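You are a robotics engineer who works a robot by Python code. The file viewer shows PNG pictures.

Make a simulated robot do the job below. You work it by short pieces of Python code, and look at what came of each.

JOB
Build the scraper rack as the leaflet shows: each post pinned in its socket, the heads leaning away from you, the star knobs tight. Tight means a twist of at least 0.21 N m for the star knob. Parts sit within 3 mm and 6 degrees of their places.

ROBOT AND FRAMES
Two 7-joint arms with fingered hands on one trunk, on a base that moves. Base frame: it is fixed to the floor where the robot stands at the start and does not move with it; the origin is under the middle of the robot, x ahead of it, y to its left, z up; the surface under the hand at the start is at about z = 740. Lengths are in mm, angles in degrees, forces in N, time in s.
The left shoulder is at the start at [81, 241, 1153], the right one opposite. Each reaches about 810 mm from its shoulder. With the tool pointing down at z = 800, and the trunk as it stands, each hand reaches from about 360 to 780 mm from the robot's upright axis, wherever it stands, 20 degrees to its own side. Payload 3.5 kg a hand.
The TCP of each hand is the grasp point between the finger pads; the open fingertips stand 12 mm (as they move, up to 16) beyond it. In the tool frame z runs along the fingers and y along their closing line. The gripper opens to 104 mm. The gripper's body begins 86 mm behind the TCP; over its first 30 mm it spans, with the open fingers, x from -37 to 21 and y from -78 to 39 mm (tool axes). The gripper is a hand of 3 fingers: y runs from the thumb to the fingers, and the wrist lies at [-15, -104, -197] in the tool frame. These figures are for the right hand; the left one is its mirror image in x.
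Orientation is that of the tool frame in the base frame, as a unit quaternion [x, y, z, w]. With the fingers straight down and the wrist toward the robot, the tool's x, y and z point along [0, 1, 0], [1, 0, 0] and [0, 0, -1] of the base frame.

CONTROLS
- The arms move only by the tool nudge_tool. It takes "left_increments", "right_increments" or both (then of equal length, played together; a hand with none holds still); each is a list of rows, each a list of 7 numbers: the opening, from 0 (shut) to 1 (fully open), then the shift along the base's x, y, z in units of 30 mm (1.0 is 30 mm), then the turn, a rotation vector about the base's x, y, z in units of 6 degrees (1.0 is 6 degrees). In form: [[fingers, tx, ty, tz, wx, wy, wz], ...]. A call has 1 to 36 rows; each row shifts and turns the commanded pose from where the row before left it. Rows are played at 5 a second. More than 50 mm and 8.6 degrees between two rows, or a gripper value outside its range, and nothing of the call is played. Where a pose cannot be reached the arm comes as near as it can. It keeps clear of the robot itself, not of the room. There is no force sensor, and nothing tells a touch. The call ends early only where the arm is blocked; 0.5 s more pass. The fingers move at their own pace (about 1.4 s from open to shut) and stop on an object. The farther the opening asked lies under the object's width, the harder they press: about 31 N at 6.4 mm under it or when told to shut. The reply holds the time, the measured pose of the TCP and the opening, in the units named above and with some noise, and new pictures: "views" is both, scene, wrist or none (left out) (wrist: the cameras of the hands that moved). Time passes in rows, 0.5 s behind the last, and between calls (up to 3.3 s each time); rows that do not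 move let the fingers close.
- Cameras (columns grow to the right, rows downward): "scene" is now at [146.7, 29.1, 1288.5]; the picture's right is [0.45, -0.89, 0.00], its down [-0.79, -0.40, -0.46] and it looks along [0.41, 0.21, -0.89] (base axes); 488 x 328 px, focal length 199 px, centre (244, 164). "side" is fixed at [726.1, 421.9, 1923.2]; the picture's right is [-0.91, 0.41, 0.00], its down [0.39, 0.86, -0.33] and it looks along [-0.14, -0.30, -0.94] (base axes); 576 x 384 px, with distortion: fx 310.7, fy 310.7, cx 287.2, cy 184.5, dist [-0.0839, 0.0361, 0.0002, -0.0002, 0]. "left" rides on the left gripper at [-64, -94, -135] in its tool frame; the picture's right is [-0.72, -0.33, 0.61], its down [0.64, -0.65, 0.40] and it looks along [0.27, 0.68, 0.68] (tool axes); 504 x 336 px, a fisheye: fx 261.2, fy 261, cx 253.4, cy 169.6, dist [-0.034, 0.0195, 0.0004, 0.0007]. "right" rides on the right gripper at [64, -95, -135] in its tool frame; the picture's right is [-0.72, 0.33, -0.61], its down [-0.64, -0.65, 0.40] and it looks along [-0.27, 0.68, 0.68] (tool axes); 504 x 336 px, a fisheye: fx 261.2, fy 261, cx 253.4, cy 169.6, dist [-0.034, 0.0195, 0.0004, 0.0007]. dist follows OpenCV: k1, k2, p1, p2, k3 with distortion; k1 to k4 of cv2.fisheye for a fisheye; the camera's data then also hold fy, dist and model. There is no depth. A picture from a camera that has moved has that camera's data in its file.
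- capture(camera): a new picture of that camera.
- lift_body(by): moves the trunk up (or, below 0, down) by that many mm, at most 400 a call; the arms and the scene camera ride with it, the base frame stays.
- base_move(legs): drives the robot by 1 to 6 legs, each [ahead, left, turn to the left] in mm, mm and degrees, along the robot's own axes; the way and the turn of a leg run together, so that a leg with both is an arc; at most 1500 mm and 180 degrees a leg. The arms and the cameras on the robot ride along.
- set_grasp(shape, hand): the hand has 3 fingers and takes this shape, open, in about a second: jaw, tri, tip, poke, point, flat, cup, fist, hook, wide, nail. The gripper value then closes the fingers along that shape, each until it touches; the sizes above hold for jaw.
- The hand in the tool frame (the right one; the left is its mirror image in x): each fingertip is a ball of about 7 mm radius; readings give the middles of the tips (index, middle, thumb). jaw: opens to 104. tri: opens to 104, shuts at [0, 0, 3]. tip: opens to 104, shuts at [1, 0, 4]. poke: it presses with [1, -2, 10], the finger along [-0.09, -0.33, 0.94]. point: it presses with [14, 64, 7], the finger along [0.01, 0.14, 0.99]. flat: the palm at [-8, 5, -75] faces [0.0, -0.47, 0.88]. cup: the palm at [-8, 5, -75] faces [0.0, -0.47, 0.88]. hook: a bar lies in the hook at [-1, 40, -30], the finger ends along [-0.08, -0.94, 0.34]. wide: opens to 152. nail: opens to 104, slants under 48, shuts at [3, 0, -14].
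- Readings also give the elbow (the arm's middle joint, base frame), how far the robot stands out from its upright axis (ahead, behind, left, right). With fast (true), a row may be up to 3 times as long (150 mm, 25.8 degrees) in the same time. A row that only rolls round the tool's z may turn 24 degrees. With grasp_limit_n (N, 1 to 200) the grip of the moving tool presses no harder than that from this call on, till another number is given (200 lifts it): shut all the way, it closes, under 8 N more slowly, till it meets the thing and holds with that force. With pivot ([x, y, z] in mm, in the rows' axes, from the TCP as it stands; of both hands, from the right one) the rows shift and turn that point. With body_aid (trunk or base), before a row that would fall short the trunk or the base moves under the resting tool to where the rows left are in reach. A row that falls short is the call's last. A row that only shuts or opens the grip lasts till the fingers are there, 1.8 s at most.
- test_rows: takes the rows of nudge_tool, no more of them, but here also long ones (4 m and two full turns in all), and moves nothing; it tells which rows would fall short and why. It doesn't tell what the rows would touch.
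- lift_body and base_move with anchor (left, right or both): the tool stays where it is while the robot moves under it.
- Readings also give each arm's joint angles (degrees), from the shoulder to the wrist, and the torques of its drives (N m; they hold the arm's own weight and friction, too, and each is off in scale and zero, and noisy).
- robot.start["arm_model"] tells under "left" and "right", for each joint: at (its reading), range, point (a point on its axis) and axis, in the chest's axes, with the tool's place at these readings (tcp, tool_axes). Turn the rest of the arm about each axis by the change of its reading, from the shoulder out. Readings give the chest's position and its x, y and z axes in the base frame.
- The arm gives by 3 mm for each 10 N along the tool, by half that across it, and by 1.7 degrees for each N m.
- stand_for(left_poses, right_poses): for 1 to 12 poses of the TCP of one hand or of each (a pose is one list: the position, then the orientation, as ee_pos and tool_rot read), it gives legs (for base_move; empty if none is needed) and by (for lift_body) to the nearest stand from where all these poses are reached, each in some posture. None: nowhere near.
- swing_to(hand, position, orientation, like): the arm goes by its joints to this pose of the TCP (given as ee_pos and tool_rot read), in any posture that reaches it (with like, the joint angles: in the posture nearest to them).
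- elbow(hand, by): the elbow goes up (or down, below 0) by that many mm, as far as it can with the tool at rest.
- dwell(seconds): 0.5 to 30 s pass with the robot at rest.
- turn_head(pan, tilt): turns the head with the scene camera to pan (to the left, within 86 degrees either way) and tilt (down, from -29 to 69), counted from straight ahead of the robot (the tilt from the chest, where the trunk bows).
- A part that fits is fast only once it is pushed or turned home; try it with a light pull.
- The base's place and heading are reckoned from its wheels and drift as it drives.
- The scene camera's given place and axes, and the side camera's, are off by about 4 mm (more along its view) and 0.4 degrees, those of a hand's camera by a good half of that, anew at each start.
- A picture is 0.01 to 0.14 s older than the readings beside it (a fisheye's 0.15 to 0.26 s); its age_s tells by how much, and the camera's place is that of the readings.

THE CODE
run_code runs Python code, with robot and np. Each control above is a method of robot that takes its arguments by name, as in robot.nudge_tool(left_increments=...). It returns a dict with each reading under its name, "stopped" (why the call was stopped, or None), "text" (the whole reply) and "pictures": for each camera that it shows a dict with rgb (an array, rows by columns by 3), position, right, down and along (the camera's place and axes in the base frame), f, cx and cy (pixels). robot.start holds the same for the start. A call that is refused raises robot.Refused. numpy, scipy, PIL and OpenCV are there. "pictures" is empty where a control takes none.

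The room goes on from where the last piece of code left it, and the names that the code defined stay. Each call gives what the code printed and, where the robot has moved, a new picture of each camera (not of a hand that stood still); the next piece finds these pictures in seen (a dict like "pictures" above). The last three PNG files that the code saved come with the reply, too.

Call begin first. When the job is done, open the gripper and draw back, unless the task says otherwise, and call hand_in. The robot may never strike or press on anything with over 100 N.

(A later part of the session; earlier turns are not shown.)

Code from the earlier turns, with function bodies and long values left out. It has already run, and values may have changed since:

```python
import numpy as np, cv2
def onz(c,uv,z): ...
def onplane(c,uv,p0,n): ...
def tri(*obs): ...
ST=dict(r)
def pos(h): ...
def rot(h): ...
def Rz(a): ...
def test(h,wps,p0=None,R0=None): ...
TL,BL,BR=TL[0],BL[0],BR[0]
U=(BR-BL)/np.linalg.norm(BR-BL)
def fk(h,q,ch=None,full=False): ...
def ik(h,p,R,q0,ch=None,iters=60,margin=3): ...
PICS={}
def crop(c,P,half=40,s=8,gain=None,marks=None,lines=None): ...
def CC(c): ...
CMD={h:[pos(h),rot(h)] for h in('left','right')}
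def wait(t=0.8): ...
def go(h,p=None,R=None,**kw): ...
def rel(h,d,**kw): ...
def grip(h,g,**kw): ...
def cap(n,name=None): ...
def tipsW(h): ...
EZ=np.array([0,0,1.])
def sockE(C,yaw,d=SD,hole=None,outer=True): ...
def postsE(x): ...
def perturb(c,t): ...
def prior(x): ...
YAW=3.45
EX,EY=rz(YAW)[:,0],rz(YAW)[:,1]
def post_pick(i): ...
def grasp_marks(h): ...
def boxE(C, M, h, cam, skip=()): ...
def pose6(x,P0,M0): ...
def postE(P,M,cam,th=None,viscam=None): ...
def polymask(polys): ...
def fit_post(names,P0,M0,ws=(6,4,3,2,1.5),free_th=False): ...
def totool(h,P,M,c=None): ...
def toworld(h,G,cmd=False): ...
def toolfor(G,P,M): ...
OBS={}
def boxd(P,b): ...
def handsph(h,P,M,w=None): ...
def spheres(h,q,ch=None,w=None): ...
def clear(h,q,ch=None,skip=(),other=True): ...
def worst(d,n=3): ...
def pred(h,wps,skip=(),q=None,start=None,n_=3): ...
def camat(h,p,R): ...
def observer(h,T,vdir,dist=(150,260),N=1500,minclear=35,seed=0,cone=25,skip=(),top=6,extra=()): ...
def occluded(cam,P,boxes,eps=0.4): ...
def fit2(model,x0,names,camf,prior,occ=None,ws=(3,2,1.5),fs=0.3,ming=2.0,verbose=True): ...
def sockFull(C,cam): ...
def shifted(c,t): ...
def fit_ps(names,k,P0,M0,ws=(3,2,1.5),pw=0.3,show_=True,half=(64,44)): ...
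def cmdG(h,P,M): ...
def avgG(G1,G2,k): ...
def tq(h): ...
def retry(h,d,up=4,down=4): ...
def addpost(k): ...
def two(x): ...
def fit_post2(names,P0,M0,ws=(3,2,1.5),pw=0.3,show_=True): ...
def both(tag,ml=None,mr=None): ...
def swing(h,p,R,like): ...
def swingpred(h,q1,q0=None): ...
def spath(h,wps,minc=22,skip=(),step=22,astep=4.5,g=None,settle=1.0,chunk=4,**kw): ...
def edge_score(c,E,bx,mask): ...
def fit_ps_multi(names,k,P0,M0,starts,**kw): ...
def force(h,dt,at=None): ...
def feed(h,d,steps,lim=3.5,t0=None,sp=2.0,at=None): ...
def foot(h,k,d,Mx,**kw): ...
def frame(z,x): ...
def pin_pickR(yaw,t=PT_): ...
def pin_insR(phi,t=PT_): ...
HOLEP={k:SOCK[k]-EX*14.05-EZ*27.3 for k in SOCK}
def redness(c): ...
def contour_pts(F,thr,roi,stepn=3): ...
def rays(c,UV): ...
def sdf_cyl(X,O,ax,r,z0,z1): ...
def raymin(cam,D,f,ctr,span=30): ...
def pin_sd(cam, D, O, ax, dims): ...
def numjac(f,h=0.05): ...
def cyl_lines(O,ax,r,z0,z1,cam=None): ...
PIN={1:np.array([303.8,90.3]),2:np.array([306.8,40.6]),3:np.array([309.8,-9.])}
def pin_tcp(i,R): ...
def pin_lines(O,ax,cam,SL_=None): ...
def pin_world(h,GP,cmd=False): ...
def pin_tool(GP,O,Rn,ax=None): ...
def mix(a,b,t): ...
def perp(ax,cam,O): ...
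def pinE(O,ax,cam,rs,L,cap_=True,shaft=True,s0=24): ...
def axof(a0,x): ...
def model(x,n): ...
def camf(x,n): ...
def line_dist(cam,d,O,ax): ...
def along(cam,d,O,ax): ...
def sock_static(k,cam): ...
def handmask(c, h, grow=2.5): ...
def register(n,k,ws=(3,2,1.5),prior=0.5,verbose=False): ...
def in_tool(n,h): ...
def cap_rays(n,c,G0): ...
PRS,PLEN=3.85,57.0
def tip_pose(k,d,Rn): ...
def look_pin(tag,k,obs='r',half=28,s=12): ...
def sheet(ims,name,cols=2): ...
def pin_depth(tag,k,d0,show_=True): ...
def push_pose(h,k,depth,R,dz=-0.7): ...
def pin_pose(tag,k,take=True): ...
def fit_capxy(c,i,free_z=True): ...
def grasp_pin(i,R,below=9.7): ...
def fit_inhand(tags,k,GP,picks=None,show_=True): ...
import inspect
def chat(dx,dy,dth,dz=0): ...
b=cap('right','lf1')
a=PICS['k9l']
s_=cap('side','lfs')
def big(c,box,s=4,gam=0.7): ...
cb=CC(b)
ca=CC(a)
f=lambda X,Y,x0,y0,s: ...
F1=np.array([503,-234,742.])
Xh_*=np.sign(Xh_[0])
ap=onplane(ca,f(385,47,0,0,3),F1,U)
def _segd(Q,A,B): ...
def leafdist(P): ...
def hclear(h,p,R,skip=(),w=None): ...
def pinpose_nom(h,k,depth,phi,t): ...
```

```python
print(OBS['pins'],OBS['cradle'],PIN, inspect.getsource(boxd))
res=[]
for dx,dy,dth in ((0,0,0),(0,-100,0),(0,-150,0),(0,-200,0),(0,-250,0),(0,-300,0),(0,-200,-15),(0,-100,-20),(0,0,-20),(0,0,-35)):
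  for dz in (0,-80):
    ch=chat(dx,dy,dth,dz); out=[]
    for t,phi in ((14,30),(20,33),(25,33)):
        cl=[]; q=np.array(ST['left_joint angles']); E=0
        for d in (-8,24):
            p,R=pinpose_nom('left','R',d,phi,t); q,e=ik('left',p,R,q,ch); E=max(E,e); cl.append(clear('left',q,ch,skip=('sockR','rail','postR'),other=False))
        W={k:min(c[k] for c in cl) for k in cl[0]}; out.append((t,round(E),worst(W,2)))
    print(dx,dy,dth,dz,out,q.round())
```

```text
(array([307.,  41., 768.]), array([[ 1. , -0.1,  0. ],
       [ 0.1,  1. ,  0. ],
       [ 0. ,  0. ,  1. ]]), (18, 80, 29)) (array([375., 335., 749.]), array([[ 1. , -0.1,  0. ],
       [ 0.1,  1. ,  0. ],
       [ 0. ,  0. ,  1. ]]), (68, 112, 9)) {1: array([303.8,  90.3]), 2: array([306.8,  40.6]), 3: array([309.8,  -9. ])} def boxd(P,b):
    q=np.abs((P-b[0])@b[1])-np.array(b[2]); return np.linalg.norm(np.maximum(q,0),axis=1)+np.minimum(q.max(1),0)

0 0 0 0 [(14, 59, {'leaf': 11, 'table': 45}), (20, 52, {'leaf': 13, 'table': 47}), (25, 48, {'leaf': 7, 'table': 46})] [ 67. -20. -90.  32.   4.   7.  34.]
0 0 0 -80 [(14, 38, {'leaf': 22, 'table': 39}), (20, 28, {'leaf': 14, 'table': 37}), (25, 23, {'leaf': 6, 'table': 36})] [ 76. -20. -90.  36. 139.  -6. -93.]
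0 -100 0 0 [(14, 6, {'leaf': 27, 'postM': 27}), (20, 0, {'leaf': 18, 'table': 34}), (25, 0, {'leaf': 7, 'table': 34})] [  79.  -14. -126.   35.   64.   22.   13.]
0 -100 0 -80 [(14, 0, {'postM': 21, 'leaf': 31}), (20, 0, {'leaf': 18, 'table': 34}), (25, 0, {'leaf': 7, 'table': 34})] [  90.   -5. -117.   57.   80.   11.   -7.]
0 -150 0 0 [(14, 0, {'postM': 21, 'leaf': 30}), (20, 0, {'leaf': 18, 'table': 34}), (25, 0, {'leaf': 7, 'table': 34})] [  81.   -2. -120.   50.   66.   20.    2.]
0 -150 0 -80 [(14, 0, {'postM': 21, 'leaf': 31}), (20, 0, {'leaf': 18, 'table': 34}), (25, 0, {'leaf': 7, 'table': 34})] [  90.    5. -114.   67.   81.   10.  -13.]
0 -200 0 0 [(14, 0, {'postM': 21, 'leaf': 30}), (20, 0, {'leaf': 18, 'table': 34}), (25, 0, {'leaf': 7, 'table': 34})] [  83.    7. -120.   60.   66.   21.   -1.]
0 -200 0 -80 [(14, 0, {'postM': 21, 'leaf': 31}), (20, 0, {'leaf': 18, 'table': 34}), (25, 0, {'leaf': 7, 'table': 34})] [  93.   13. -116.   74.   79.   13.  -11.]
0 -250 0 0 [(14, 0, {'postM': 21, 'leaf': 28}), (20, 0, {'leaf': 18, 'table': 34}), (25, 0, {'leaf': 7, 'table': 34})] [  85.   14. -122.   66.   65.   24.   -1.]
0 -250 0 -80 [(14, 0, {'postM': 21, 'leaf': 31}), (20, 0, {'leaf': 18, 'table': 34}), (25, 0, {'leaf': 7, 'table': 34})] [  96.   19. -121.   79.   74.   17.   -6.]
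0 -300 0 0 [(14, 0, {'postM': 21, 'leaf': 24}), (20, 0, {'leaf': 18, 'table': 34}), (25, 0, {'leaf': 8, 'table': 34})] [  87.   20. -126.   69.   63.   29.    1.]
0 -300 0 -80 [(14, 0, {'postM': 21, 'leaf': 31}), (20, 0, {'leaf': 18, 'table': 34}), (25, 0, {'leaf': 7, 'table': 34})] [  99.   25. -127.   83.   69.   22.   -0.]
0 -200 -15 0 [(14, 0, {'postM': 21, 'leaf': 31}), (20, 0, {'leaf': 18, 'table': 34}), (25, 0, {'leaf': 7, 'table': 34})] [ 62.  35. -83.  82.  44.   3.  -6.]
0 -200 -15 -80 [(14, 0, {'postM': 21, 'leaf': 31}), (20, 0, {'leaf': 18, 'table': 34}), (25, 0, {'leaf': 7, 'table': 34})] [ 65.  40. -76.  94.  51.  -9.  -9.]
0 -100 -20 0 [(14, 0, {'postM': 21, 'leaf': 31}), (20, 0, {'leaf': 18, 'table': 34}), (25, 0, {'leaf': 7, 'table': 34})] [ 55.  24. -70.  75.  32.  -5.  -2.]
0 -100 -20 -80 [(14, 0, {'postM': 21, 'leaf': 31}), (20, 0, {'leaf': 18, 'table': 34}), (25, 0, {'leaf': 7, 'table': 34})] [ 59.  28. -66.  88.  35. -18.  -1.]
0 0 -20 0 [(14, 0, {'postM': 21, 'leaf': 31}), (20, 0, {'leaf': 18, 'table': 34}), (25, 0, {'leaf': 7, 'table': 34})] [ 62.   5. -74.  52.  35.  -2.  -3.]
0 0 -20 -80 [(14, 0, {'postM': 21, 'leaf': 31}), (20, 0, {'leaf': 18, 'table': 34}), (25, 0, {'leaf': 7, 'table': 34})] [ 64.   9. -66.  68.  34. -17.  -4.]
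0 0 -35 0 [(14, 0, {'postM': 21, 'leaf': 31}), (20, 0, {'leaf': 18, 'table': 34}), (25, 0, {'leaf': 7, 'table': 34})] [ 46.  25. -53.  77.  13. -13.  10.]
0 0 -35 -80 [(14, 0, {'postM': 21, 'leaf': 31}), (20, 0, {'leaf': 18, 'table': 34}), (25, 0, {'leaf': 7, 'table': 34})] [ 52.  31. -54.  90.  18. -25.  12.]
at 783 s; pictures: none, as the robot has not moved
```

```python
OBS['pins']=(np.array([307.,41,759]),OBS['pins'][1],(18,80,19))
def clear_body(h,q,ch=None,skip=(),nfing=(8,11),w=None):
    C,rr=spheres(h,q,ch,w); keep=np.ones(len(C),bool); keep[[9+i for i in nfing]]=False; idx=np.arange(len(C))[keep]-9; C=C[keep]; rr=rr[keep]
    l=leafdist(C)-rr; d={'leaf%d'%idx[np.argmin(l)]:l.min()}
    tb=np.hypot(np.maximum(0,240-C[:,0]),np.maximum(0,C[:,2]-740))-rr; d['table%d'%idx[np.argmin(tb)]]=tb.min()
    for k,b in OBS.items():
        if k not in skip: x=boxd(C,b)-rr; d[k+str(idx[np.argmin(x)])]=x.min()
    return {k:int(v) for k,v in d.items()}
for dx,dy,dth in ((0,0,0),(0,-170,0),(0,0,-22),(-150,0,0),(-150,-100,0)):
    ch=chat(dx,dy,dth)
    for t in (12,16):
        for yaw in (-50,-35,-20,0,20,40,60,80):
            R=pin_pickR(yaw,t); p=pin_tcp(3,R); q,e=ik('left',p,R,[60,40,-80,110,30,-30,-20],ch,margin=6)
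            if e<1: print(dx,dy,dth,'t',t,'yaw',yaw,worst(clear_body('left',q,ch,w=30)),q.round(),'wrist',fk('left',q,ch,True)[2][5].round())
```

```text
-3, 'table7': 34, 'leaf10': 140} [-41. -17. -34. 104.  42.  37.  11.] wrist [ 87.  -1. 829.]
0 0 0 t 16 yaw 80 {'pins7': -3, 'table7': 34, 'leaf10': 126} [-26. -17. -48.  89.  62.  73.   0.] wrist [ 97. -78. 829.]
0 -170 0 t 12 yaw -50 {'pins10': 4, 'cradle0': 10, 'table1': 22} [ 47.  54. -81.  80. 158. -67. -45.] wrist [396. 199. 815.]
0 -170 0 t 12 yaw -35 {'pins2': -2, 'cradle0': 5, 'table1': 22} [ 27.  59. -62.  90. 158. -55. -45.] wrist [339. 215. 815.]
0 -170 0 t 12 yaw -20 {'pins2': -11, 'cradle0': 14, 'table1': 22} [  2.  59. -39.  99. 158. -43. -46.] wrist [280. 214. 815.]
0 -170 0 t 12 yaw 0 {'pins3': -8, 'table1': 22, 'cradle1': 68} [  40.   70. -102.  110.   58.   42.   63.] wrist [205. 191. 815.]
0 -170 0 t 12 yaw 20 {'pins3': -8, 'table2': 27, 'cradle3': 121} [-25.  55. -33. 117.  58.  28.  49.] wrist [143. 143. 815.]
0 -170 0 t 12 yaw 40 {'pins7': -5, 'table3': 29, 'cradle3': 141} [-41.  22. -14. 120.  44.  19.  45.] wrist [101.  77. 815.]
0 -170 0 t 12 yaw 60 {'pins7': -5, 'table3': 29, 'leaf10': 140} [-46.  -4. -11. 119.  35.  23.  40.] wrist [ 84.   0. 815.]
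0 -170 0 t 12 yaw 80 {'pins7': -5, 'table3': 31, 'leaf10': 126} [-45. -17. -17. 113.  43.  39.  25.] wrist [ 95. -77. 815.]
0 -170 0 t 16 yaw -50 {'pins10': 5, 'cradle0': 23, 'table1': 33} [ 48.  56. -81.  84. 155. -64. -44.] wrist [394. 198. 829.]
0 -170 0 t 16 yaw -35 {'pins2': 3, 'cradle0': 19, 'table1': 33} [ 30.  62. -66.  94. 158. -50. -46.] wrist [337. 213. 829.]
0 -170 0 t 16 yaw -20 {'pins2': -2, 'cradle0': 27, 'table1': 33} [  4.  62. -41. 103. 158. -38. -47.] wrist [279. 212. 829.]
0 -170 0 t 16 yaw 0 {'pins3': -2, 'table1': 33, 'cradle1': 74} [ 33.  72. -93. 113.  59.  36.  60.] wrist [205. 188. 829.]
0 -170 0 t 16 yaw 20 {'pins3': -2, 'table7': 34, 'cradle3': 123} [-32.  49. -22. 120.  52.  18.  50.] wrist [144. 141. 829.]
0 -170 0 t 16 yaw 40 {'pins7': -3, 'table7': 34, 'cradle3': 143} [-43.  16.  -9. 123.  37.  10.  48.] wrist [103.  75. 829.]
0 -170 0 t 16 yaw 60 {'pins7': -3, 'table7': 34, 'leaf10': 140} [-48.  -9.  -8. 122.  28.  16.  42.] wrist [ 87.  -1. 829.]
0 -170 0 t 16 yaw 80 {'pins7': -3, 'table7': 34, 'leaf10': 126} [-46. -17. -18. 116.  50.  37.  15.] wrist [ 97. -78. 829.]
0 0 -22 t 12 yaw -50 {'pins10': 3, 'cradle0': 10, 'table1': 22} [ 18.  58. -58. 102. 158. -39. -47.] wrist [396. 199. 815.]
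0 0 -22 t 12 yaw -35 {'pins2': -2, 'cradle0': 5, 'table1': 22} [  48.   64. -108.  110.   48.   36.   71.] wrist [339. 215. 815.]
0 0 -22 t 12 yaw -20 {'pins2': -11, 'cradle0': 14, 'table1': 22} [ 12.  64. -73. 115.  60.  31.  51.] wrist [280. 214. 815.]
0 0 -22 t 12 yaw 0 {'pins3': -8, 'table1': 22, 'cradle1': 68} [-32.  38. -26. 120.  46.  18.  47.] wrist [205. 191. 815.]
0 0 -22 t 12 yaw 20 {'pins3': -8, 'table2': 27, 'cradle3': 121} [-44.  11. -18. 119.  33.  19.  44.] wrist [143. 143. 815.]
0 0 -22 t 12 yaw 40 {'pins7': -5, 'table3': 29, 'cradle3': 141} [-49. -11. -18. 114.  26.  29.  40.] wrist [101.  77. 815.]
0 0 -22 t 12 yaw 60 {'pins7': -5, 'table3': 29, 'leaf10': 140} [-44. -17. -27. 105.  44.  52.  20.] wrist [ 85.   0. 815.]
0 0 -22 t 16 yaw -50 {'pins10': 5, 'cradle0': 23, 'table1': 33} [ 19.  60. -59. 105. 155. -34. -46.] wrist [394. 198. 829.]
0 0 -22 t 16 yaw -35 {'pins2': 3, 'cradle0': 19, 'table1': 33} [  53.   65. -113.  113.   55.   32.   63.] wrist [337. 213. 829.]
0 0 -22 t 16 yaw -20 {'pins2': -2, 'cradle0': 27, 'table1': 33} [ -2.  62. -56. 119.  57.  21.  50.] wrist [279. 212. 829.]
0 0 -22 t 16 yaw 0 {'pins3': -2, 'table1': 33, 'cradle1': 74} [-36.  32. -20. 123.  38.   9.  50.] wrist [205. 188. 829.]
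0 0 -22 t 16 yaw 20 {'pins3': -2, 'table7': 34, 'cradle3': 123} [-46.   6. -15. 122.  26.  12.  47.] wrist [144. 141. 829.]
0 0 -22 t 16 yaw 40 {'pins7': -3, 'table7': 34, 'cradle3': 143} [-52. -17. -16. 117.  19.  23.  42.] wrist [103.  75. 829.]
0 0 -22 t 16 yaw 60 {'pins7': -3, 'table7': 34, 'leaf10': 140} [-45. -17. -28. 108.  49.  51.  13.] wrist [ 87.  -1. 829.]
-150 0 0 t 12 yaw -50 {'pins10': 4, 'cradle0': 10, 'table1': 22} [ 60.   9. -74.  29. 148. -78. -36.] wrist [395. 199. 815.]
-150 0 0 t 12 yaw -35 {'pins2': -2, 'cradle0': 5, 'table1': 22} [ 50.  24. -68.  60. 147. -52. -30.] wrist [339. 215. 815.]
-150 0 0 t 12 yaw -20 {'pins2': -11, 'cradle0': 14, 'table1': 22} [ 38.  30. -60.  78. 143. -31. -26.] wrist [280. 214. 815.]
-150 0 0 t 12 yaw 0 {'pins3': -8, 'table1': 22, 'cradle1': 68} [ 42.  38. -81.  94.  79.  16.  48.] wrist [205. 191. 815.]
-150 0 0 t 12 yaw 20 {'pins3': -8, 'table2': 27, 'cradle3': 121} [ -3.   6. -24. 102.  45. -10.  38.] wrist [143. 143. 815.]
-150 0 0 t 12 yaw 40 {'pins7': -5, 'table3': 29, 'cradle3': 140} [-15. -17. -16. 101.   9.  -1.  52.] wrist [101.  77. 815.]
-150 0 0 t 12 yaw 60 {'pins7': -5, 'table3': 29, 'leaf10': 140} [-12. -17. -30.  93.  70.  35.  -7.] wrist [ 84.   0. 815.]
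-150 0 0 t 12 yaw 80 {'pins7': -5, 'table3': 31, 'leaf10': 126} [  3. -17. -46.  76.  81.  75.  -4.] wrist [ 95. -77. 815.]
-150 0 0 t 16 yaw -50 {'pins10': 6, 'cradle0': 23, 'table1': 33} [ 60.  14. -74.  38. 145. -71. -34.] wrist [394. 198. 829.]
-150 0 0 t 16 yaw -35 {'pins2': 3, 'cradle0': 19, 'table1': 33} [ 50.  26. -69.  65. 143. -48. -27.] wrist [337. 213. 829.]
-150 0 0 t 16 yaw -20 {'pins2': -2, 'cradle0': 27, 'table1': 33} [ 39.  32. -62.  82. 136. -28. -20.] wrist [279. 212. 829.]
-150 0 0 t 16 yaw 0 {'pins3': -2, 'table1': 33, 'cradle1': 74} [ 25.  33. -55.  97.  76.  -3.  35.] wrist [205. 188. 829.]
-150 0 0 t 16 yaw 20 {'pins3': -2, 'table7': 34, 'cradle3': 123} [ -4.   3. -22. 104.  34. -17.  43.] wrist [144. 141. 829.]
-150 0 0 t 16 yaw 40 {'pins7': -3, 'table7': 34, 'cradle3': 143} [-15. -17. -17. 104. -23.  -7.  81.] wrist [103.  75. 829.]
-150 0 0 t 16 yaw 60 {'pins7': -3, 'table7': 34, 'leaf10': 140} [-12. -17. -31.  95.  79.  36. -18.] wrist [ 87.  -1. 829.]
-150 0 0 t 16 yaw 80 {'pins7': -3, 'table7': 34, 'leaf10': 126} [  3. -17. -46.  79.  85.  75. -10.] wrist [ 97. -78. 829.]
-150 -100 0 t 12 yaw -50 {'pins10': 4, 'cradle0': 10, 'table1': 22} [ 61.  18. -78.  26. 154. -88. -41.] wrist [395. 199. 815.]
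-150 -100 0 t 12 yaw -35 {'pins2': -2, 'cradle0': 5, 'table1': 22} [ 51.  35. -71.  58. 156. -62. -35.] wrist [339. 215. 815.]
-150 -100 0 t 12 yaw -20 {'pins2': -11, 'cradle0': 14, 'table1': 22} [ 39.  42. -61.  76. 156. -42. -35.] wrist [280. 214. 815.]
-150 -100 0 t 12 yaw 0 {'pins3': -8, 'table1': 22, 'cradle1': 68} [  63.   50. -110.   94.   73.   35.   69.] wrist [205. 191. 815.]
-150 -100 0 t 12 yaw 20 {'pins3': -8, 'table2': 27, 'cradle3': 121} [ -1.  30. -28. 105.  70.  -1.  33.] wrist [143. 143. 815.]
-150 -100 0 t 12 yaw 40 {'pins7': -5, 'table3': 29, 'cradle3': 141} [-15.  -3.  -9. 109.  42.  -6.  33.] wrist [101.  77. 815.]
-150 -100 0 t 12 yaw 60 {'pins7': -5, 'table3': 29, 'leaf10': 140} [-19. -17. -13. 105.  68.  15.  -4.] wrist [ 85.   0. 815.]
-150 -100 0 t 12 yaw 80 {'pins7': -5, 'table3': 31, 'leaf10': 126} [-12. -17. -26.  95.  72.  50.  -5.] wrist [ 95. -77. 815.]
-150 -100 0 t 16 yaw -50 {'pins10': 5, 'cradle0': 23, 'table1': 33} [ 61.  23. -78.  37. 151. -81. -39.] wrist [394. 198. 829.]
-150 -100 0 t 16 yaw -35 {'pins2': 3, 'cradle0': 19, 'table1': 33} [ 52.  37. -71.  63. 152. -58. -34.] wrist [337. 213. 829.]
-150 -100 0 t 16 yaw -20 {'pins2': -2, 'cradle0': 27, 'table1': 33} [ 39.  44. -61.  80. 151. -38. -32.] wrist [279. 212. 829.]
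-150 -100 0 t 16 yaw 0 {'pins3': -2, 'table1': 33, 'cradle1': 74} [  58.   52. -102.   97.   72.   26.   64.] wrist [205. 188. 829.]
-150 -100 0 t 16 yaw 20 {'pins3': -2, 'table7': 34, 'cradle3': 123} [ -4.  23. -20. 108.  54. -11.  41.] wrist [144. 141. 829.]
-150 -100 0 t 16 yaw 40 {'pins7': -3, 'table7': 34, 'cradle3': 143} [-16.  -8.  -7. 112.  31. -13.  38.] wrist [103.  75. 829.]
-150 -100 0 t 16 yaw 60 {'pins7': -3, 'table7': 34, 'leaf10': 140} [-19. -17. -14. 108.  90.  16. -28.] wrist [ 87.  -1. 829.]
-150 -100 0 t 16 yaw 80 {'pins7': -3, 'table7': 34, 'leaf10': 126} [-12. -17. -27.  98.  78.  51. -13.] wrist [ 97. -78. 829.]
at 783 s; pictures: none, as the robot has not moved
```

```python
for t in (15,17):
  for yaw in (-45,-38,-30,-22):
    R=pin_pickR(yaw,t); p=pin_tcp(3,R); zh=R.apply([0,0,1]); zh[2]=0; zh/=np.linalg.norm(zh)
    p0,R0=CMD['left']; wps=[(p0+[-40,60,70],R0),(p-zh*30+[0,0,80],R),(p-zh*30+[0,0,25],R),(p,R)]
    w=pred('left',wps[:2]); w2=pred('left',wps,skip=('pins',)); q=np.array(w2[2],float)
    print(t,yaw,w,w2,worst(clear_body('left',ik('left',p,R,q)[0],w=30)), test('left',wps).split('\n')[0][:80])
```

```text
15 -45 ({'pinM': 63, 'sockM': 73, 'pins': 73}, 0, [42, 44, -63, 104, 129, -43, -8]) ({'cradle': 17, 'table': 30, 'pinM': 63}, 0, [34, 36, -65, 93, 128, -44, -20]) {'pins10': 5, 'cradle0': 17, 'table1': 30} every row is in reach
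15 -38 ({'pinM': 63, 'sockM': 73, 'pins': 73}, 0, [36, 48, -61, 110, 126, -35, -6]) ({'cradle': 16, 'table': 30, 'pinM': 63}, 0, [29, 39, -62, 98, 127, -37, -19]) {'pins10': 5, 'cradle0': 16, 'table1': 30} every row is in reach
15 -30 ({'pinM': 63, 'pins': 72, 'sockM': 73}, 0, [30, 51, -59, 117, 121, -25, -2]) ({'cradle': 15, 'table': 30, 'pinM': 63}, 0, [22, 40, -58, 103, 123, -28, -17]) {'pins2': -2, 'cradle0': 15, 'table1': 30} every row is in reach
15 -22 ({'pinM': 63, 'pins': 72, 'sockM': 73}, 0, [25, 54, -59, 123, 112, -14, 5]) ({'cradle': 20, 'table': 30, 'pinM': 63}, 0, [14, 40, -53, 108, 117, -21, -14]) {'pins2': -5, 'cradle0': 20, 'table1': 30} every row is in reach
17 -45 ({'pinM': 63, 'sockM': 73, 'pins': 73}, 0, [42, 45, -64, 106, 126, -42, -6]) ({'cradle': 24, 'table': 30, 'pinM': 63}, 0, [35, 37, -65, 94, 126, -43, -19]) {'pins10': 6, 'cradle0': 24, 'table7': 34} every row is in reach
17 -38 ({'pinM': 63, 'sockM': 73, 'pins': 73}, 0, [37, 48, -62, 112, 123, -34, -3]) ({'cradle': 23, 'table': 30, 'pinM': 63}, 0, [29, 40, -62, 99, 124, -35, -17]) {'pins10': 6, 'cradle0': 23, 'table7': 34} every row is in reach
17 -30 ({'pinM': 63, 'pins': 72, 'sockM': 73}, 0, [32, 52, -61, 118, 117, -24, 2]) ({'cradle': 22, 'table': 30, 'pinM': 63}, 0, [23, 41, -59, 105, 120, -26, -14]) {'pins2': 1, 'cradle0': 22, 'table7': 34} every row is in reach
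17 -22 ({'pinM': 63, 'pins': 72, 'sockM': 73}, 0, [27, 55, -61, 124, 104, -13, 13]) ({'cradle': 27, 'table': 30, 'pinM': 63}, 0, [16, 42, -55, 109, 112, -18, -9]) {'pins2': 0, 'cradle0': 27, 'table7': 34} every row is in reach
at 783 s; pictures: scene, side
```

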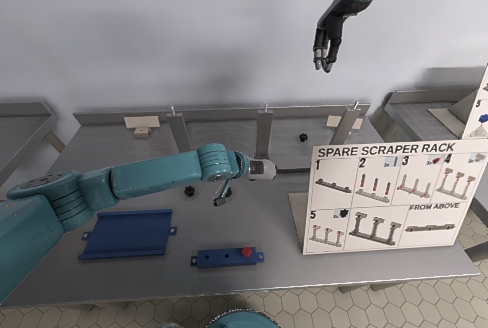

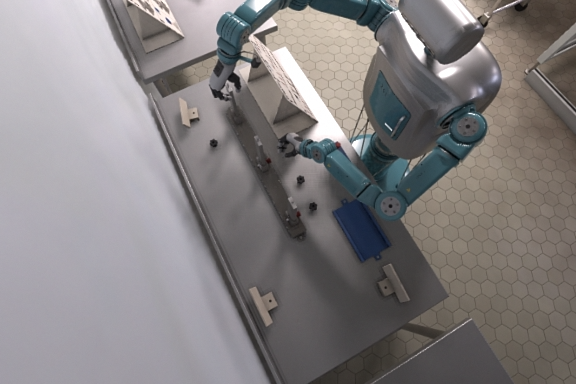

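```python
Rp=pin_pickR(-40,16); p=pin_tcp(3,Rp); zh=Rp.apply([0,0,1]); zh[2]=0; zh/=np.linalg.norm(zh)
p0,R0=CMD['left']
spath('left',[(p0+[-40,60,70],R0),(p-zh*30+[0,0,80],Rp)],g=0.33)
spath('left',[(p-zh*20+[0,0,35],Rp)],g=0.33,minc=15,step=10)
c=CC(cap('left','tmp')); O=fit_capxy(c,3); print(O,PIN[3])
sheet([crop(c,O,half=40,s=8,lines=pin_lines(O,-EZ,c['position']))],'a.png',1)
```

```text
path err [-0.5  1.8  3.6] [-0.3 -0.2 -0.3]
left clear {'pins': 76, 'postM': 92, 'leaf': 95} q [36.9, 46.2, -59.6, 108.6, 124.3, -38.8, -4.6]
left clear {'pins': 31, 'cradle': 53, 'table': 65} q [33.3, 42.0, -60.8, 101.5, 125.4, -39.4, -12.4]
[310.6 -10.  800. ] [309.8  -9. ]
crop origin 230 200 s 8
at 797 s; pictures: scene, left, side, a.png
```

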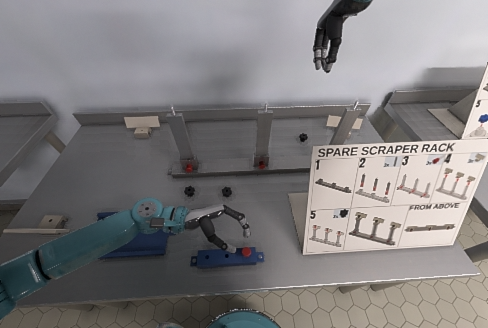

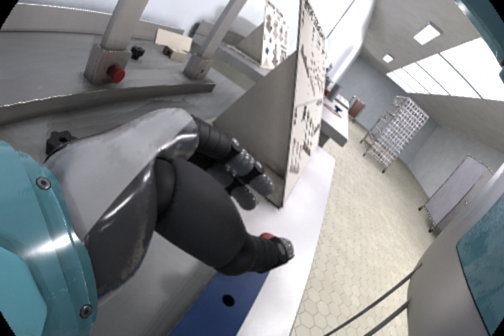

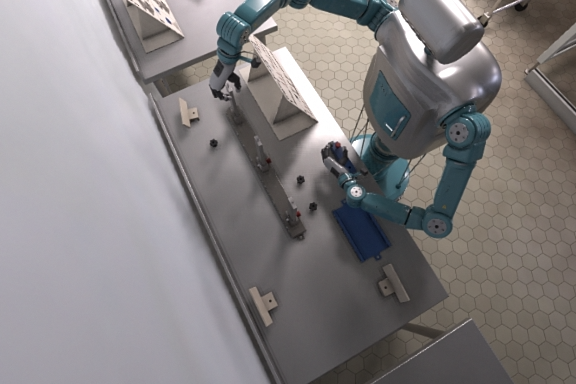

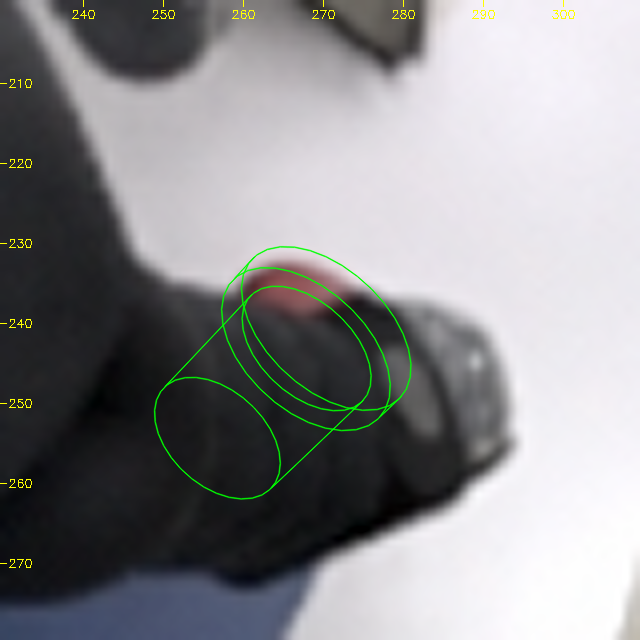

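```python
go('left',p+[0,0,16],Rp,step=5,g=0.30); t0=tq('left')
feed('left',[0,0,-1],[6,4,3,2],t0=t0,lim=3,sp=2); wait(0.5)
c=CC(cap('left','tmp')); O=fit_capxy(c,3); print(O,PIN[3],tipsW('left'))
s1=cap('scene','tmps')
sheet([crop(c,O,half=40,s=8,lines=pin_lines(O,-EZ,c['position'])),crop(s1,O,half=32,s=10)],'a.png',2)
```

```text
6 F [ 0.3  1.  -0.1] [0.03, -0.01, 0.01] [ 0.2 -0.8 -0.7]
10 F [0.3 1.  0.3] [-0.04, -0.03, -0.02] [ 0.5 -0.3 -0.9]
13 F [ 0.4  0.1 -0.4] [0.07, -0.09, -0.03] [ 0.5 -0.1 -1.5]
15 F [0.5 0.9 0.2] [-0.01, -0.07, -0.03] [ 1.9 -1.3 -1.2]
[312.1  11.2 810.1] [309.8  -9. ] [[329.  -27.4 796.6]
 [332.  -23.3 778.7]
 [296.    4.7 787.9]]
crop origin 238 171 s 8
crop origin 207 218 s 10
at 805 s; pictures: scene, left, side, a.png
```

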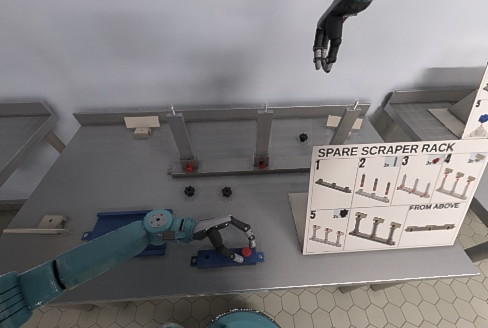

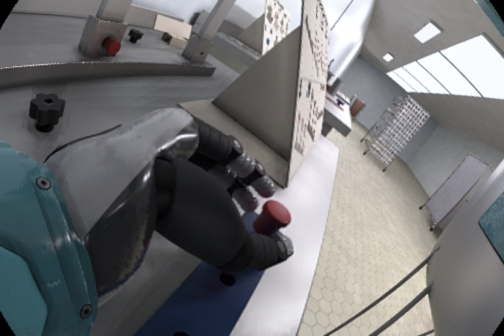

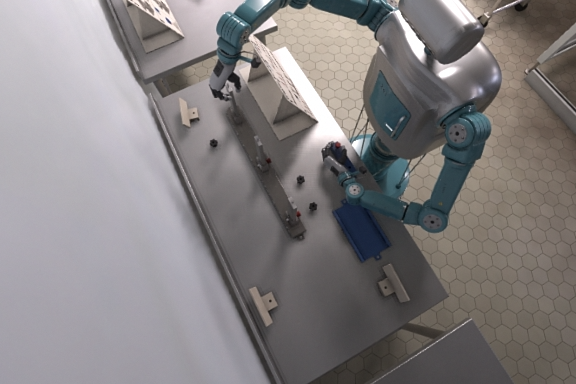

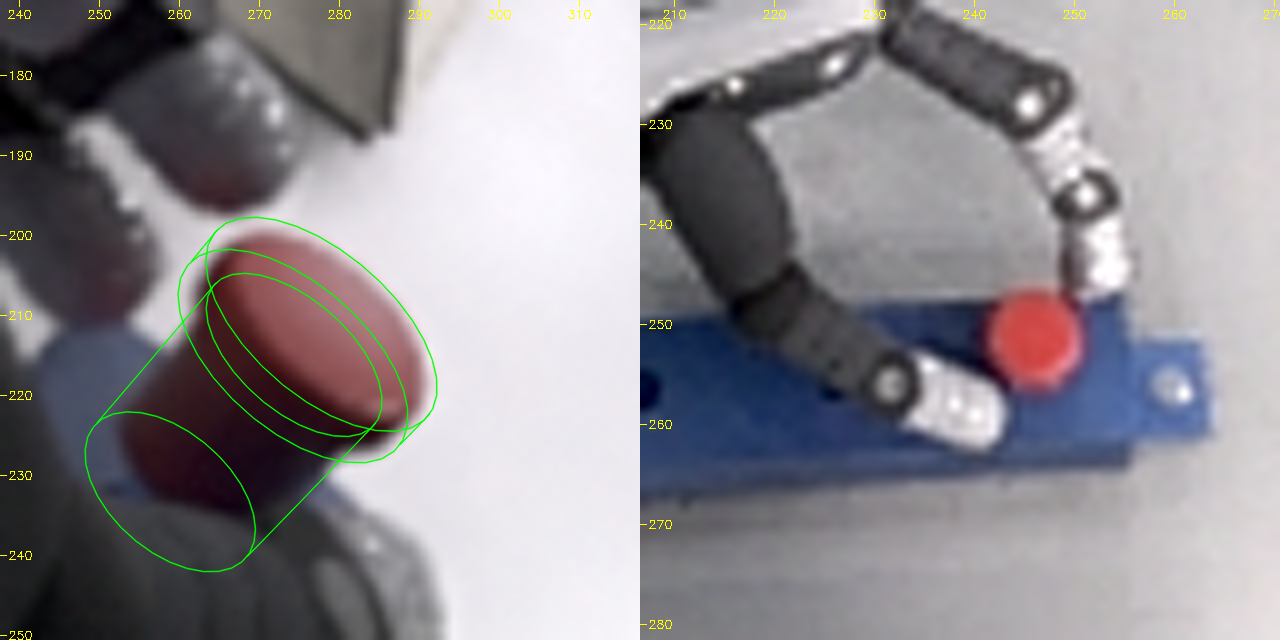

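```python
O=np.array([*PIN[3],798.4])
sheet([crop(c,O,half=40,s=8,lines=pin_lines(O,-EZ,c['position']),marks=tipsW('left')),crop(s1,O,half=32,s=10,lines=pin_lines(O,-EZ,s1['position'])[:1],marks=tipsW('left'))],'a.png',2)
print(pos('left')+rot('left').apply([0,0,3.7]))
```

```text
crop origin 240 172 s 8
crop origin 216 221 s 10
[312.7 -10.2 787.4]
at 805 s; pictures: a.png
```

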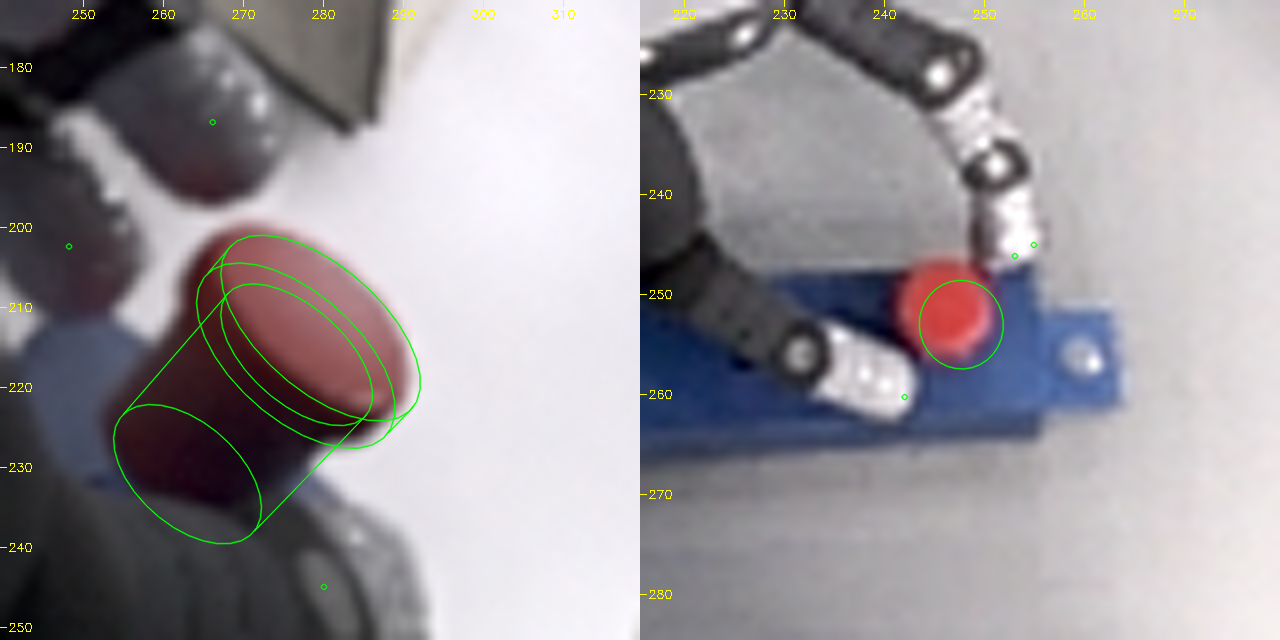

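```python
rel('left',[-1.0,0.6,1.0],free=False,check=False)
O=np.array([311.2,-9.3,798.4]); GP=(rot('left').inv().apply(O-pos('left')),rot('left').inv().apply(-EZ)); print(GP)
t0=tq('left'); grip('left',0.0,grasp_limit_n=12); wait(0.5); print(force('left',tq('left')-t0),tipsW('left')-O)
def pinview():
    c=CC(cap('left')); O,ax=pin_world('left',GP); return crop(c,[268,215],half=40,s=6,lines=pin_lines(O,ax,c['position']))
ims=[pinview()]
for st in (12,16,14,25):
    rel('left',[0,0,st],step=2.5,free=False,check=False); print(force('left',tq('left')-t0),ST['left_fingertips'],ST['left_gripper_width']); ims.append(pinview())
wait(3); ims.append(pinview()); print(ST['left_fingertips']); sheet(ims,'a.png',3)
```

```text
(array([-8.6,  0.8,  0.4]), array([1. , 0. , 0.3]))
left width 10.3 tips [[-10.1, 10.6, 5.5], [8.0, 11.2, 4.4], [1.2, -17.1, 3.2]]
[-0.2 -0.5  0.1] [[  4.  -10.5   0.1]
 [  8.4  -4.8 -18.2]
 [-13.8  11.4 -10.1]]
crop origin 228 175 s 6
[-0.  -1.1 -0.4] [[-10.1, 10.6, 5.5], [9.5, 10.3, 3.6], [-0.4, -17.1, 2.9]] 10.3
crop origin 228 175 s 6
[-0.5 -0.4 -0.3] [[-10.7, 12.2, 5.2], [8.3, 11.1, 4.9], [-1.6, -16.4, 3.5]] 8.7
crop origin 228 175 s 6
[-0.6 -0.5  0.1] [[-10.7, 12.2, 5.2], [8.3, 11.1, 4.9], [-0.4, -17.2, 2.5]] 9.8
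crop origin 228 175 s 6
[-1.  -1.8 -0.2] [[-10.7, 12.2, 5.2], [8.3, 11.1, 4.9], [-0.4, -17.2, 2.5]] 9.8
crop origin 228 175 s 6
crop origin 228 175 s 6
[[-10.7, 12.2, 5.2], [8.3, 11.1, 4.9], [-0.9, -16.8, 2.8]]
at 821 s; pictures: scene, left, side, a.png
```

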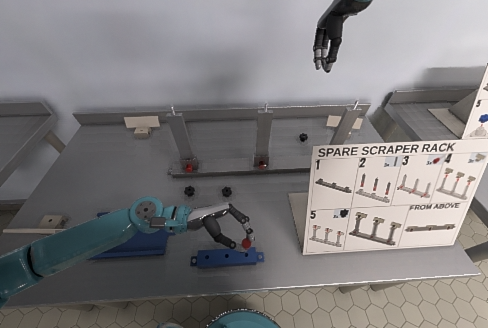

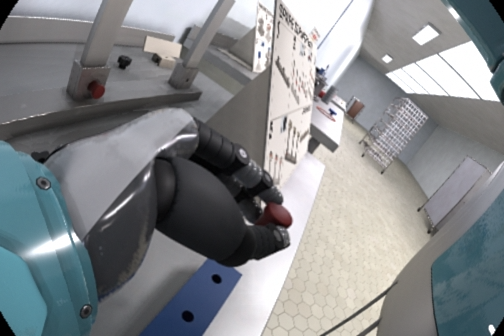

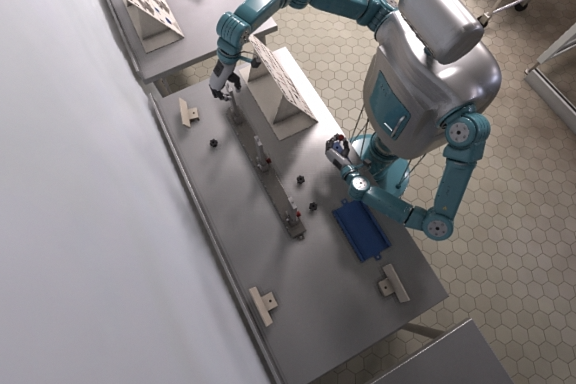

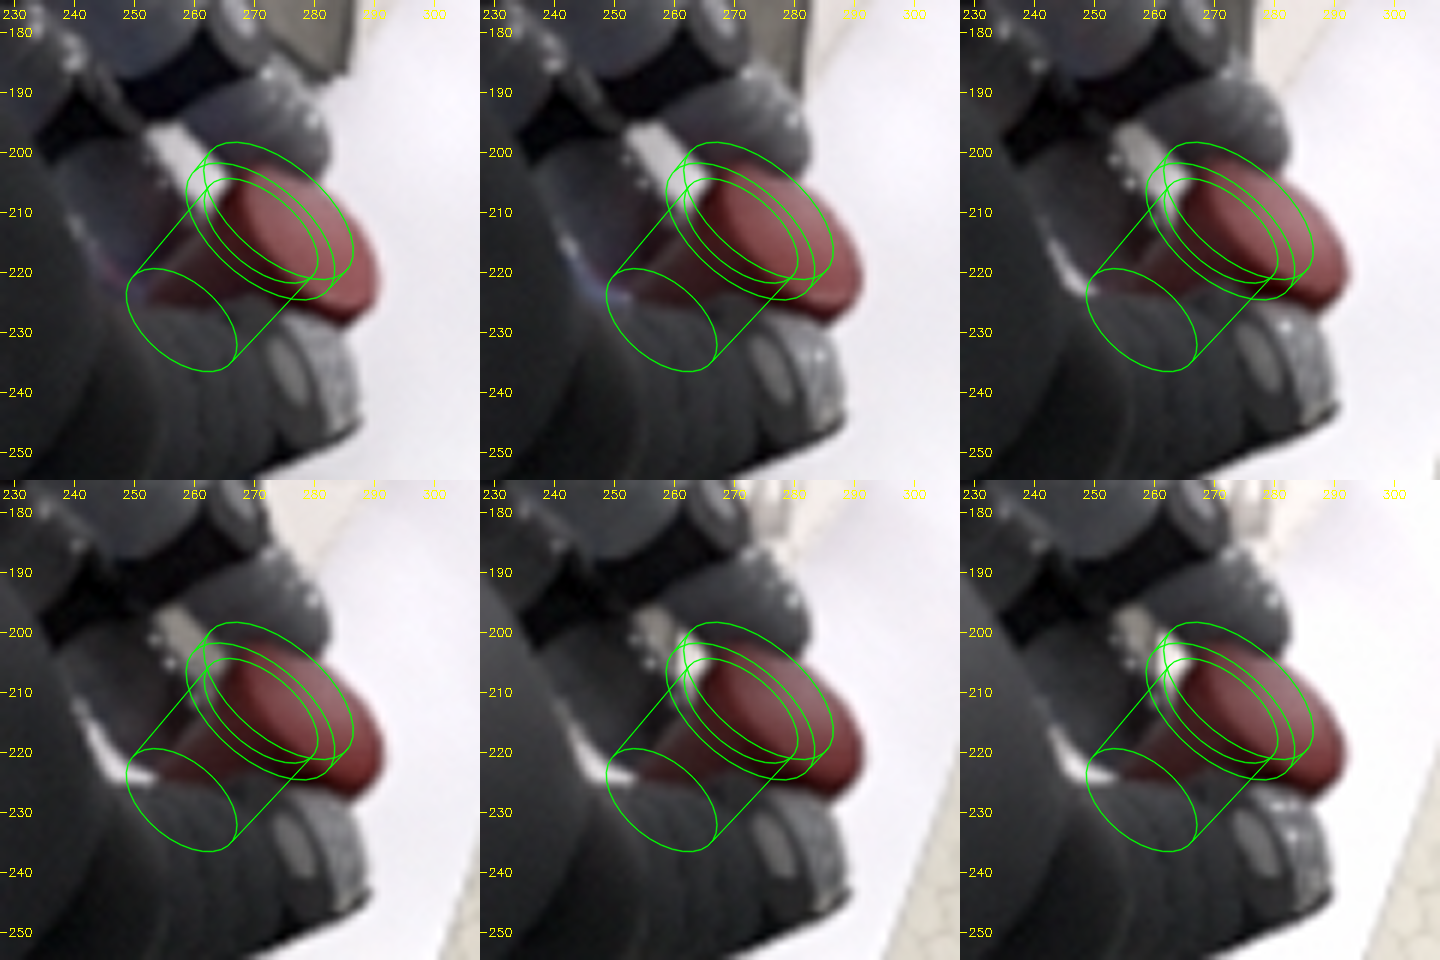

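```python
GP=(np.array([-9.5,-1.5,2.0]),np.array([np.cos(np.radians(16)),0.05,np.sin(np.radians(16))])); GP=(GP[0],GP[1]/np.linalg.norm(GP[1]))
RI=pin_insR(33,16)
p1,R1=tip_pose('M',[-30,20,70],RI); p0,R0=CMD['left']
wps=[(p0+[30,40,40],R0),(p1+[-50,40,30],R1),(p1,R1)]
print(pred('left',wps))
pr=np.array([640,-191,935.]); print(pred('right',[(pr,CMD['right'][1])]))
```

```text
({'postM': 66, 'pinM': 73, 'sockM': 75}, 0, [57, 28, -65, 93, 88, -26, -49])
({'postR': 58, 'postM': 73, 'leaf': 108}, 0, [113, 27, -116, 68, -84, 58, -145])
at 821 s; pictures: none, as the robot has not moved
```

```python
spath('left',wps,step=15,astep=3.5)
spath('right',[(pr,CMD['right'][1])])
wait(1); both('n1')
p2,R2=tip_pose('M',[-30,5,70],pin_insR(-20,16)); print(pred('left',[(p2,R2)]))
c=CC(PICS['n1r']); O,ax=pin_world('left',GP); cl=CC(PICS['n1l'])
sheet([crop(c,O+ax*30,half=45,s=8,lines=pin_lines(O,ax,c['position'],(PRS,PLEN))),crop(cl,O,half=45,s=8,lines=pin_lines(O,ax,cl['position']))],'a.png')
```

```text
path err [ 0.8 -0.7 -4.1] [ 0.  -0.1 -0.1]
left clear {'postM': 64, 'pinM': 69, 'sockM': 72} q [55.8, 27.8, -64.1, 92.7, 88.2, -27.0, -50.9]
  path err [-3.6 -0.4  2.4] [ 0.1 -0.  -0. ]
right clear {'postR': 58, 'postM': 74, 'leaf': 106} q [112.4, 27.4, -113.7, 69.2, -85.9, 59.4, -144.7]
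({'leaf': 52, 'arm': 57, 'pinM': 64}, 0, [84, 2, -83, 77, 63, -73, -17])
crop origin -13 130 s 8
crop origin 233 167 s 8
at 839 s; pictures: scene, right, left, side, a.png
```

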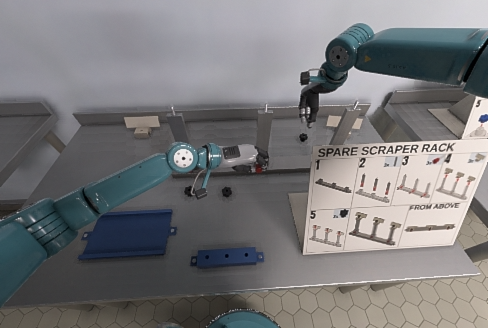

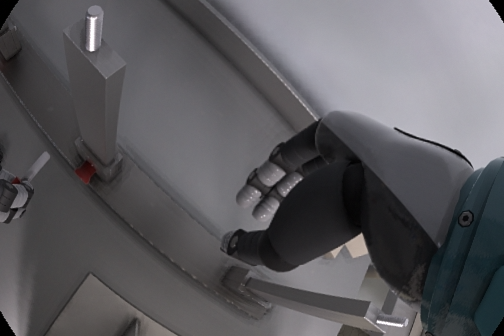

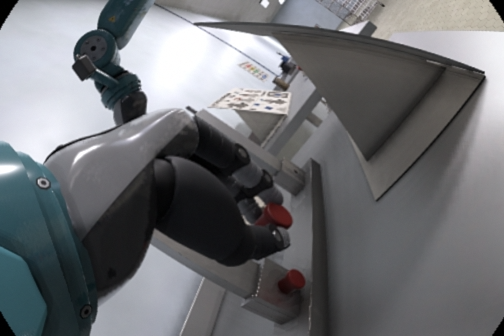

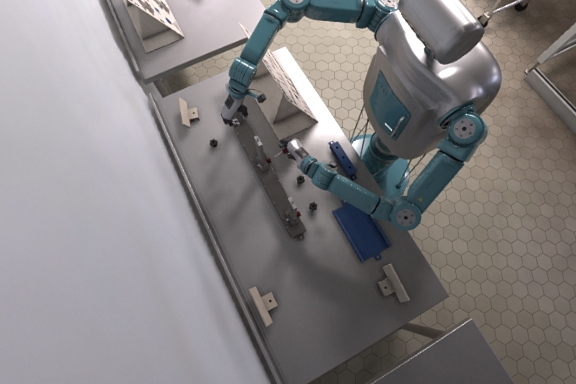

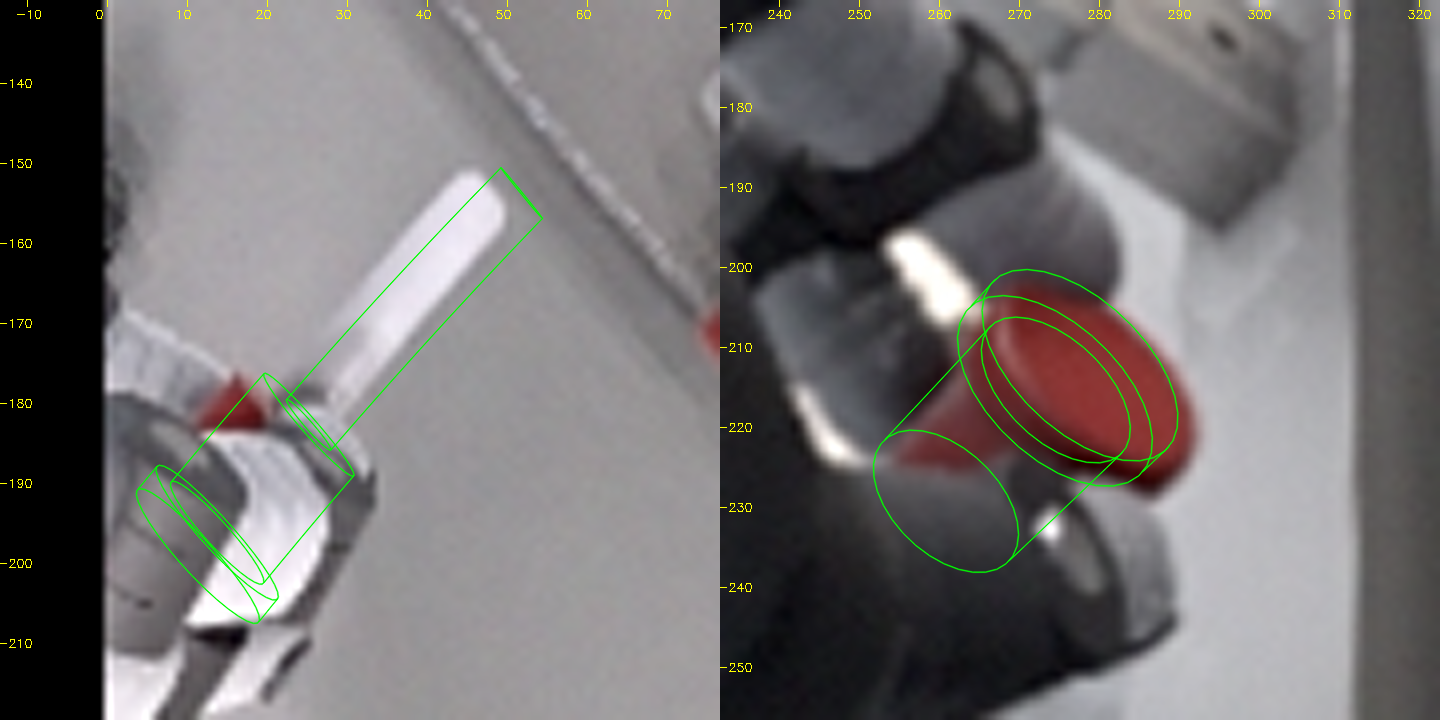

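```python
for d,phi in (([-25,-35,70],55),([-25,-20,70],-15)):
    p2,R2=tip_pose('M',d,pin_insR(phi,16)); print(pred('left',[(p2,R2)]))
p2,R2=tip_pose('M',[-25,-35,70],pin_insR(55,16)); spath('left',[(p2,R2)],step=15,astep=3.5); both('n2'); G2=pin_world('left',GP)
p2,R2=tip_pose('M',[-25,-20,70],pin_insR(-15,16)); spath('left',[(p2,R2)],step=15,astep=3.5); both('n3'); G3=pin_world('left',GP)
ims=[]
for t,(O,ax) in (('n2',G2),('n3',G3)):
    c=CC(PICS[t+'r']); ims.append(crop(c,O+ax*38,half=30,s=14))
sheet(ims,'a.png')
```

```text
({'postM': 63, 'pinM': 68, 'sockM': 73}, 0, [40, 11, -44, 77, 119, -34, -96])
({'leaf': 42, 'arm': 48, 'postM': 62}, 0, [83, 0, -81, 74, 62, -68, -18])
left clear {'postM': 62, 'pinM': 66, 'sockM': 71} q [39.1, 10.5, -43.1, 76.3, 118.5, -34.5, -96.9]
left clear {'leaf': 44, 'arm': 50, 'postM': 61} q [86.4, 0.9, -86.7, 73.8, 66.5, -64.3, -16.1]
crop origin 49 178 s 14
crop origin 36 165 s 14
at 850 s; pictures: scene, left, side, a.png
```

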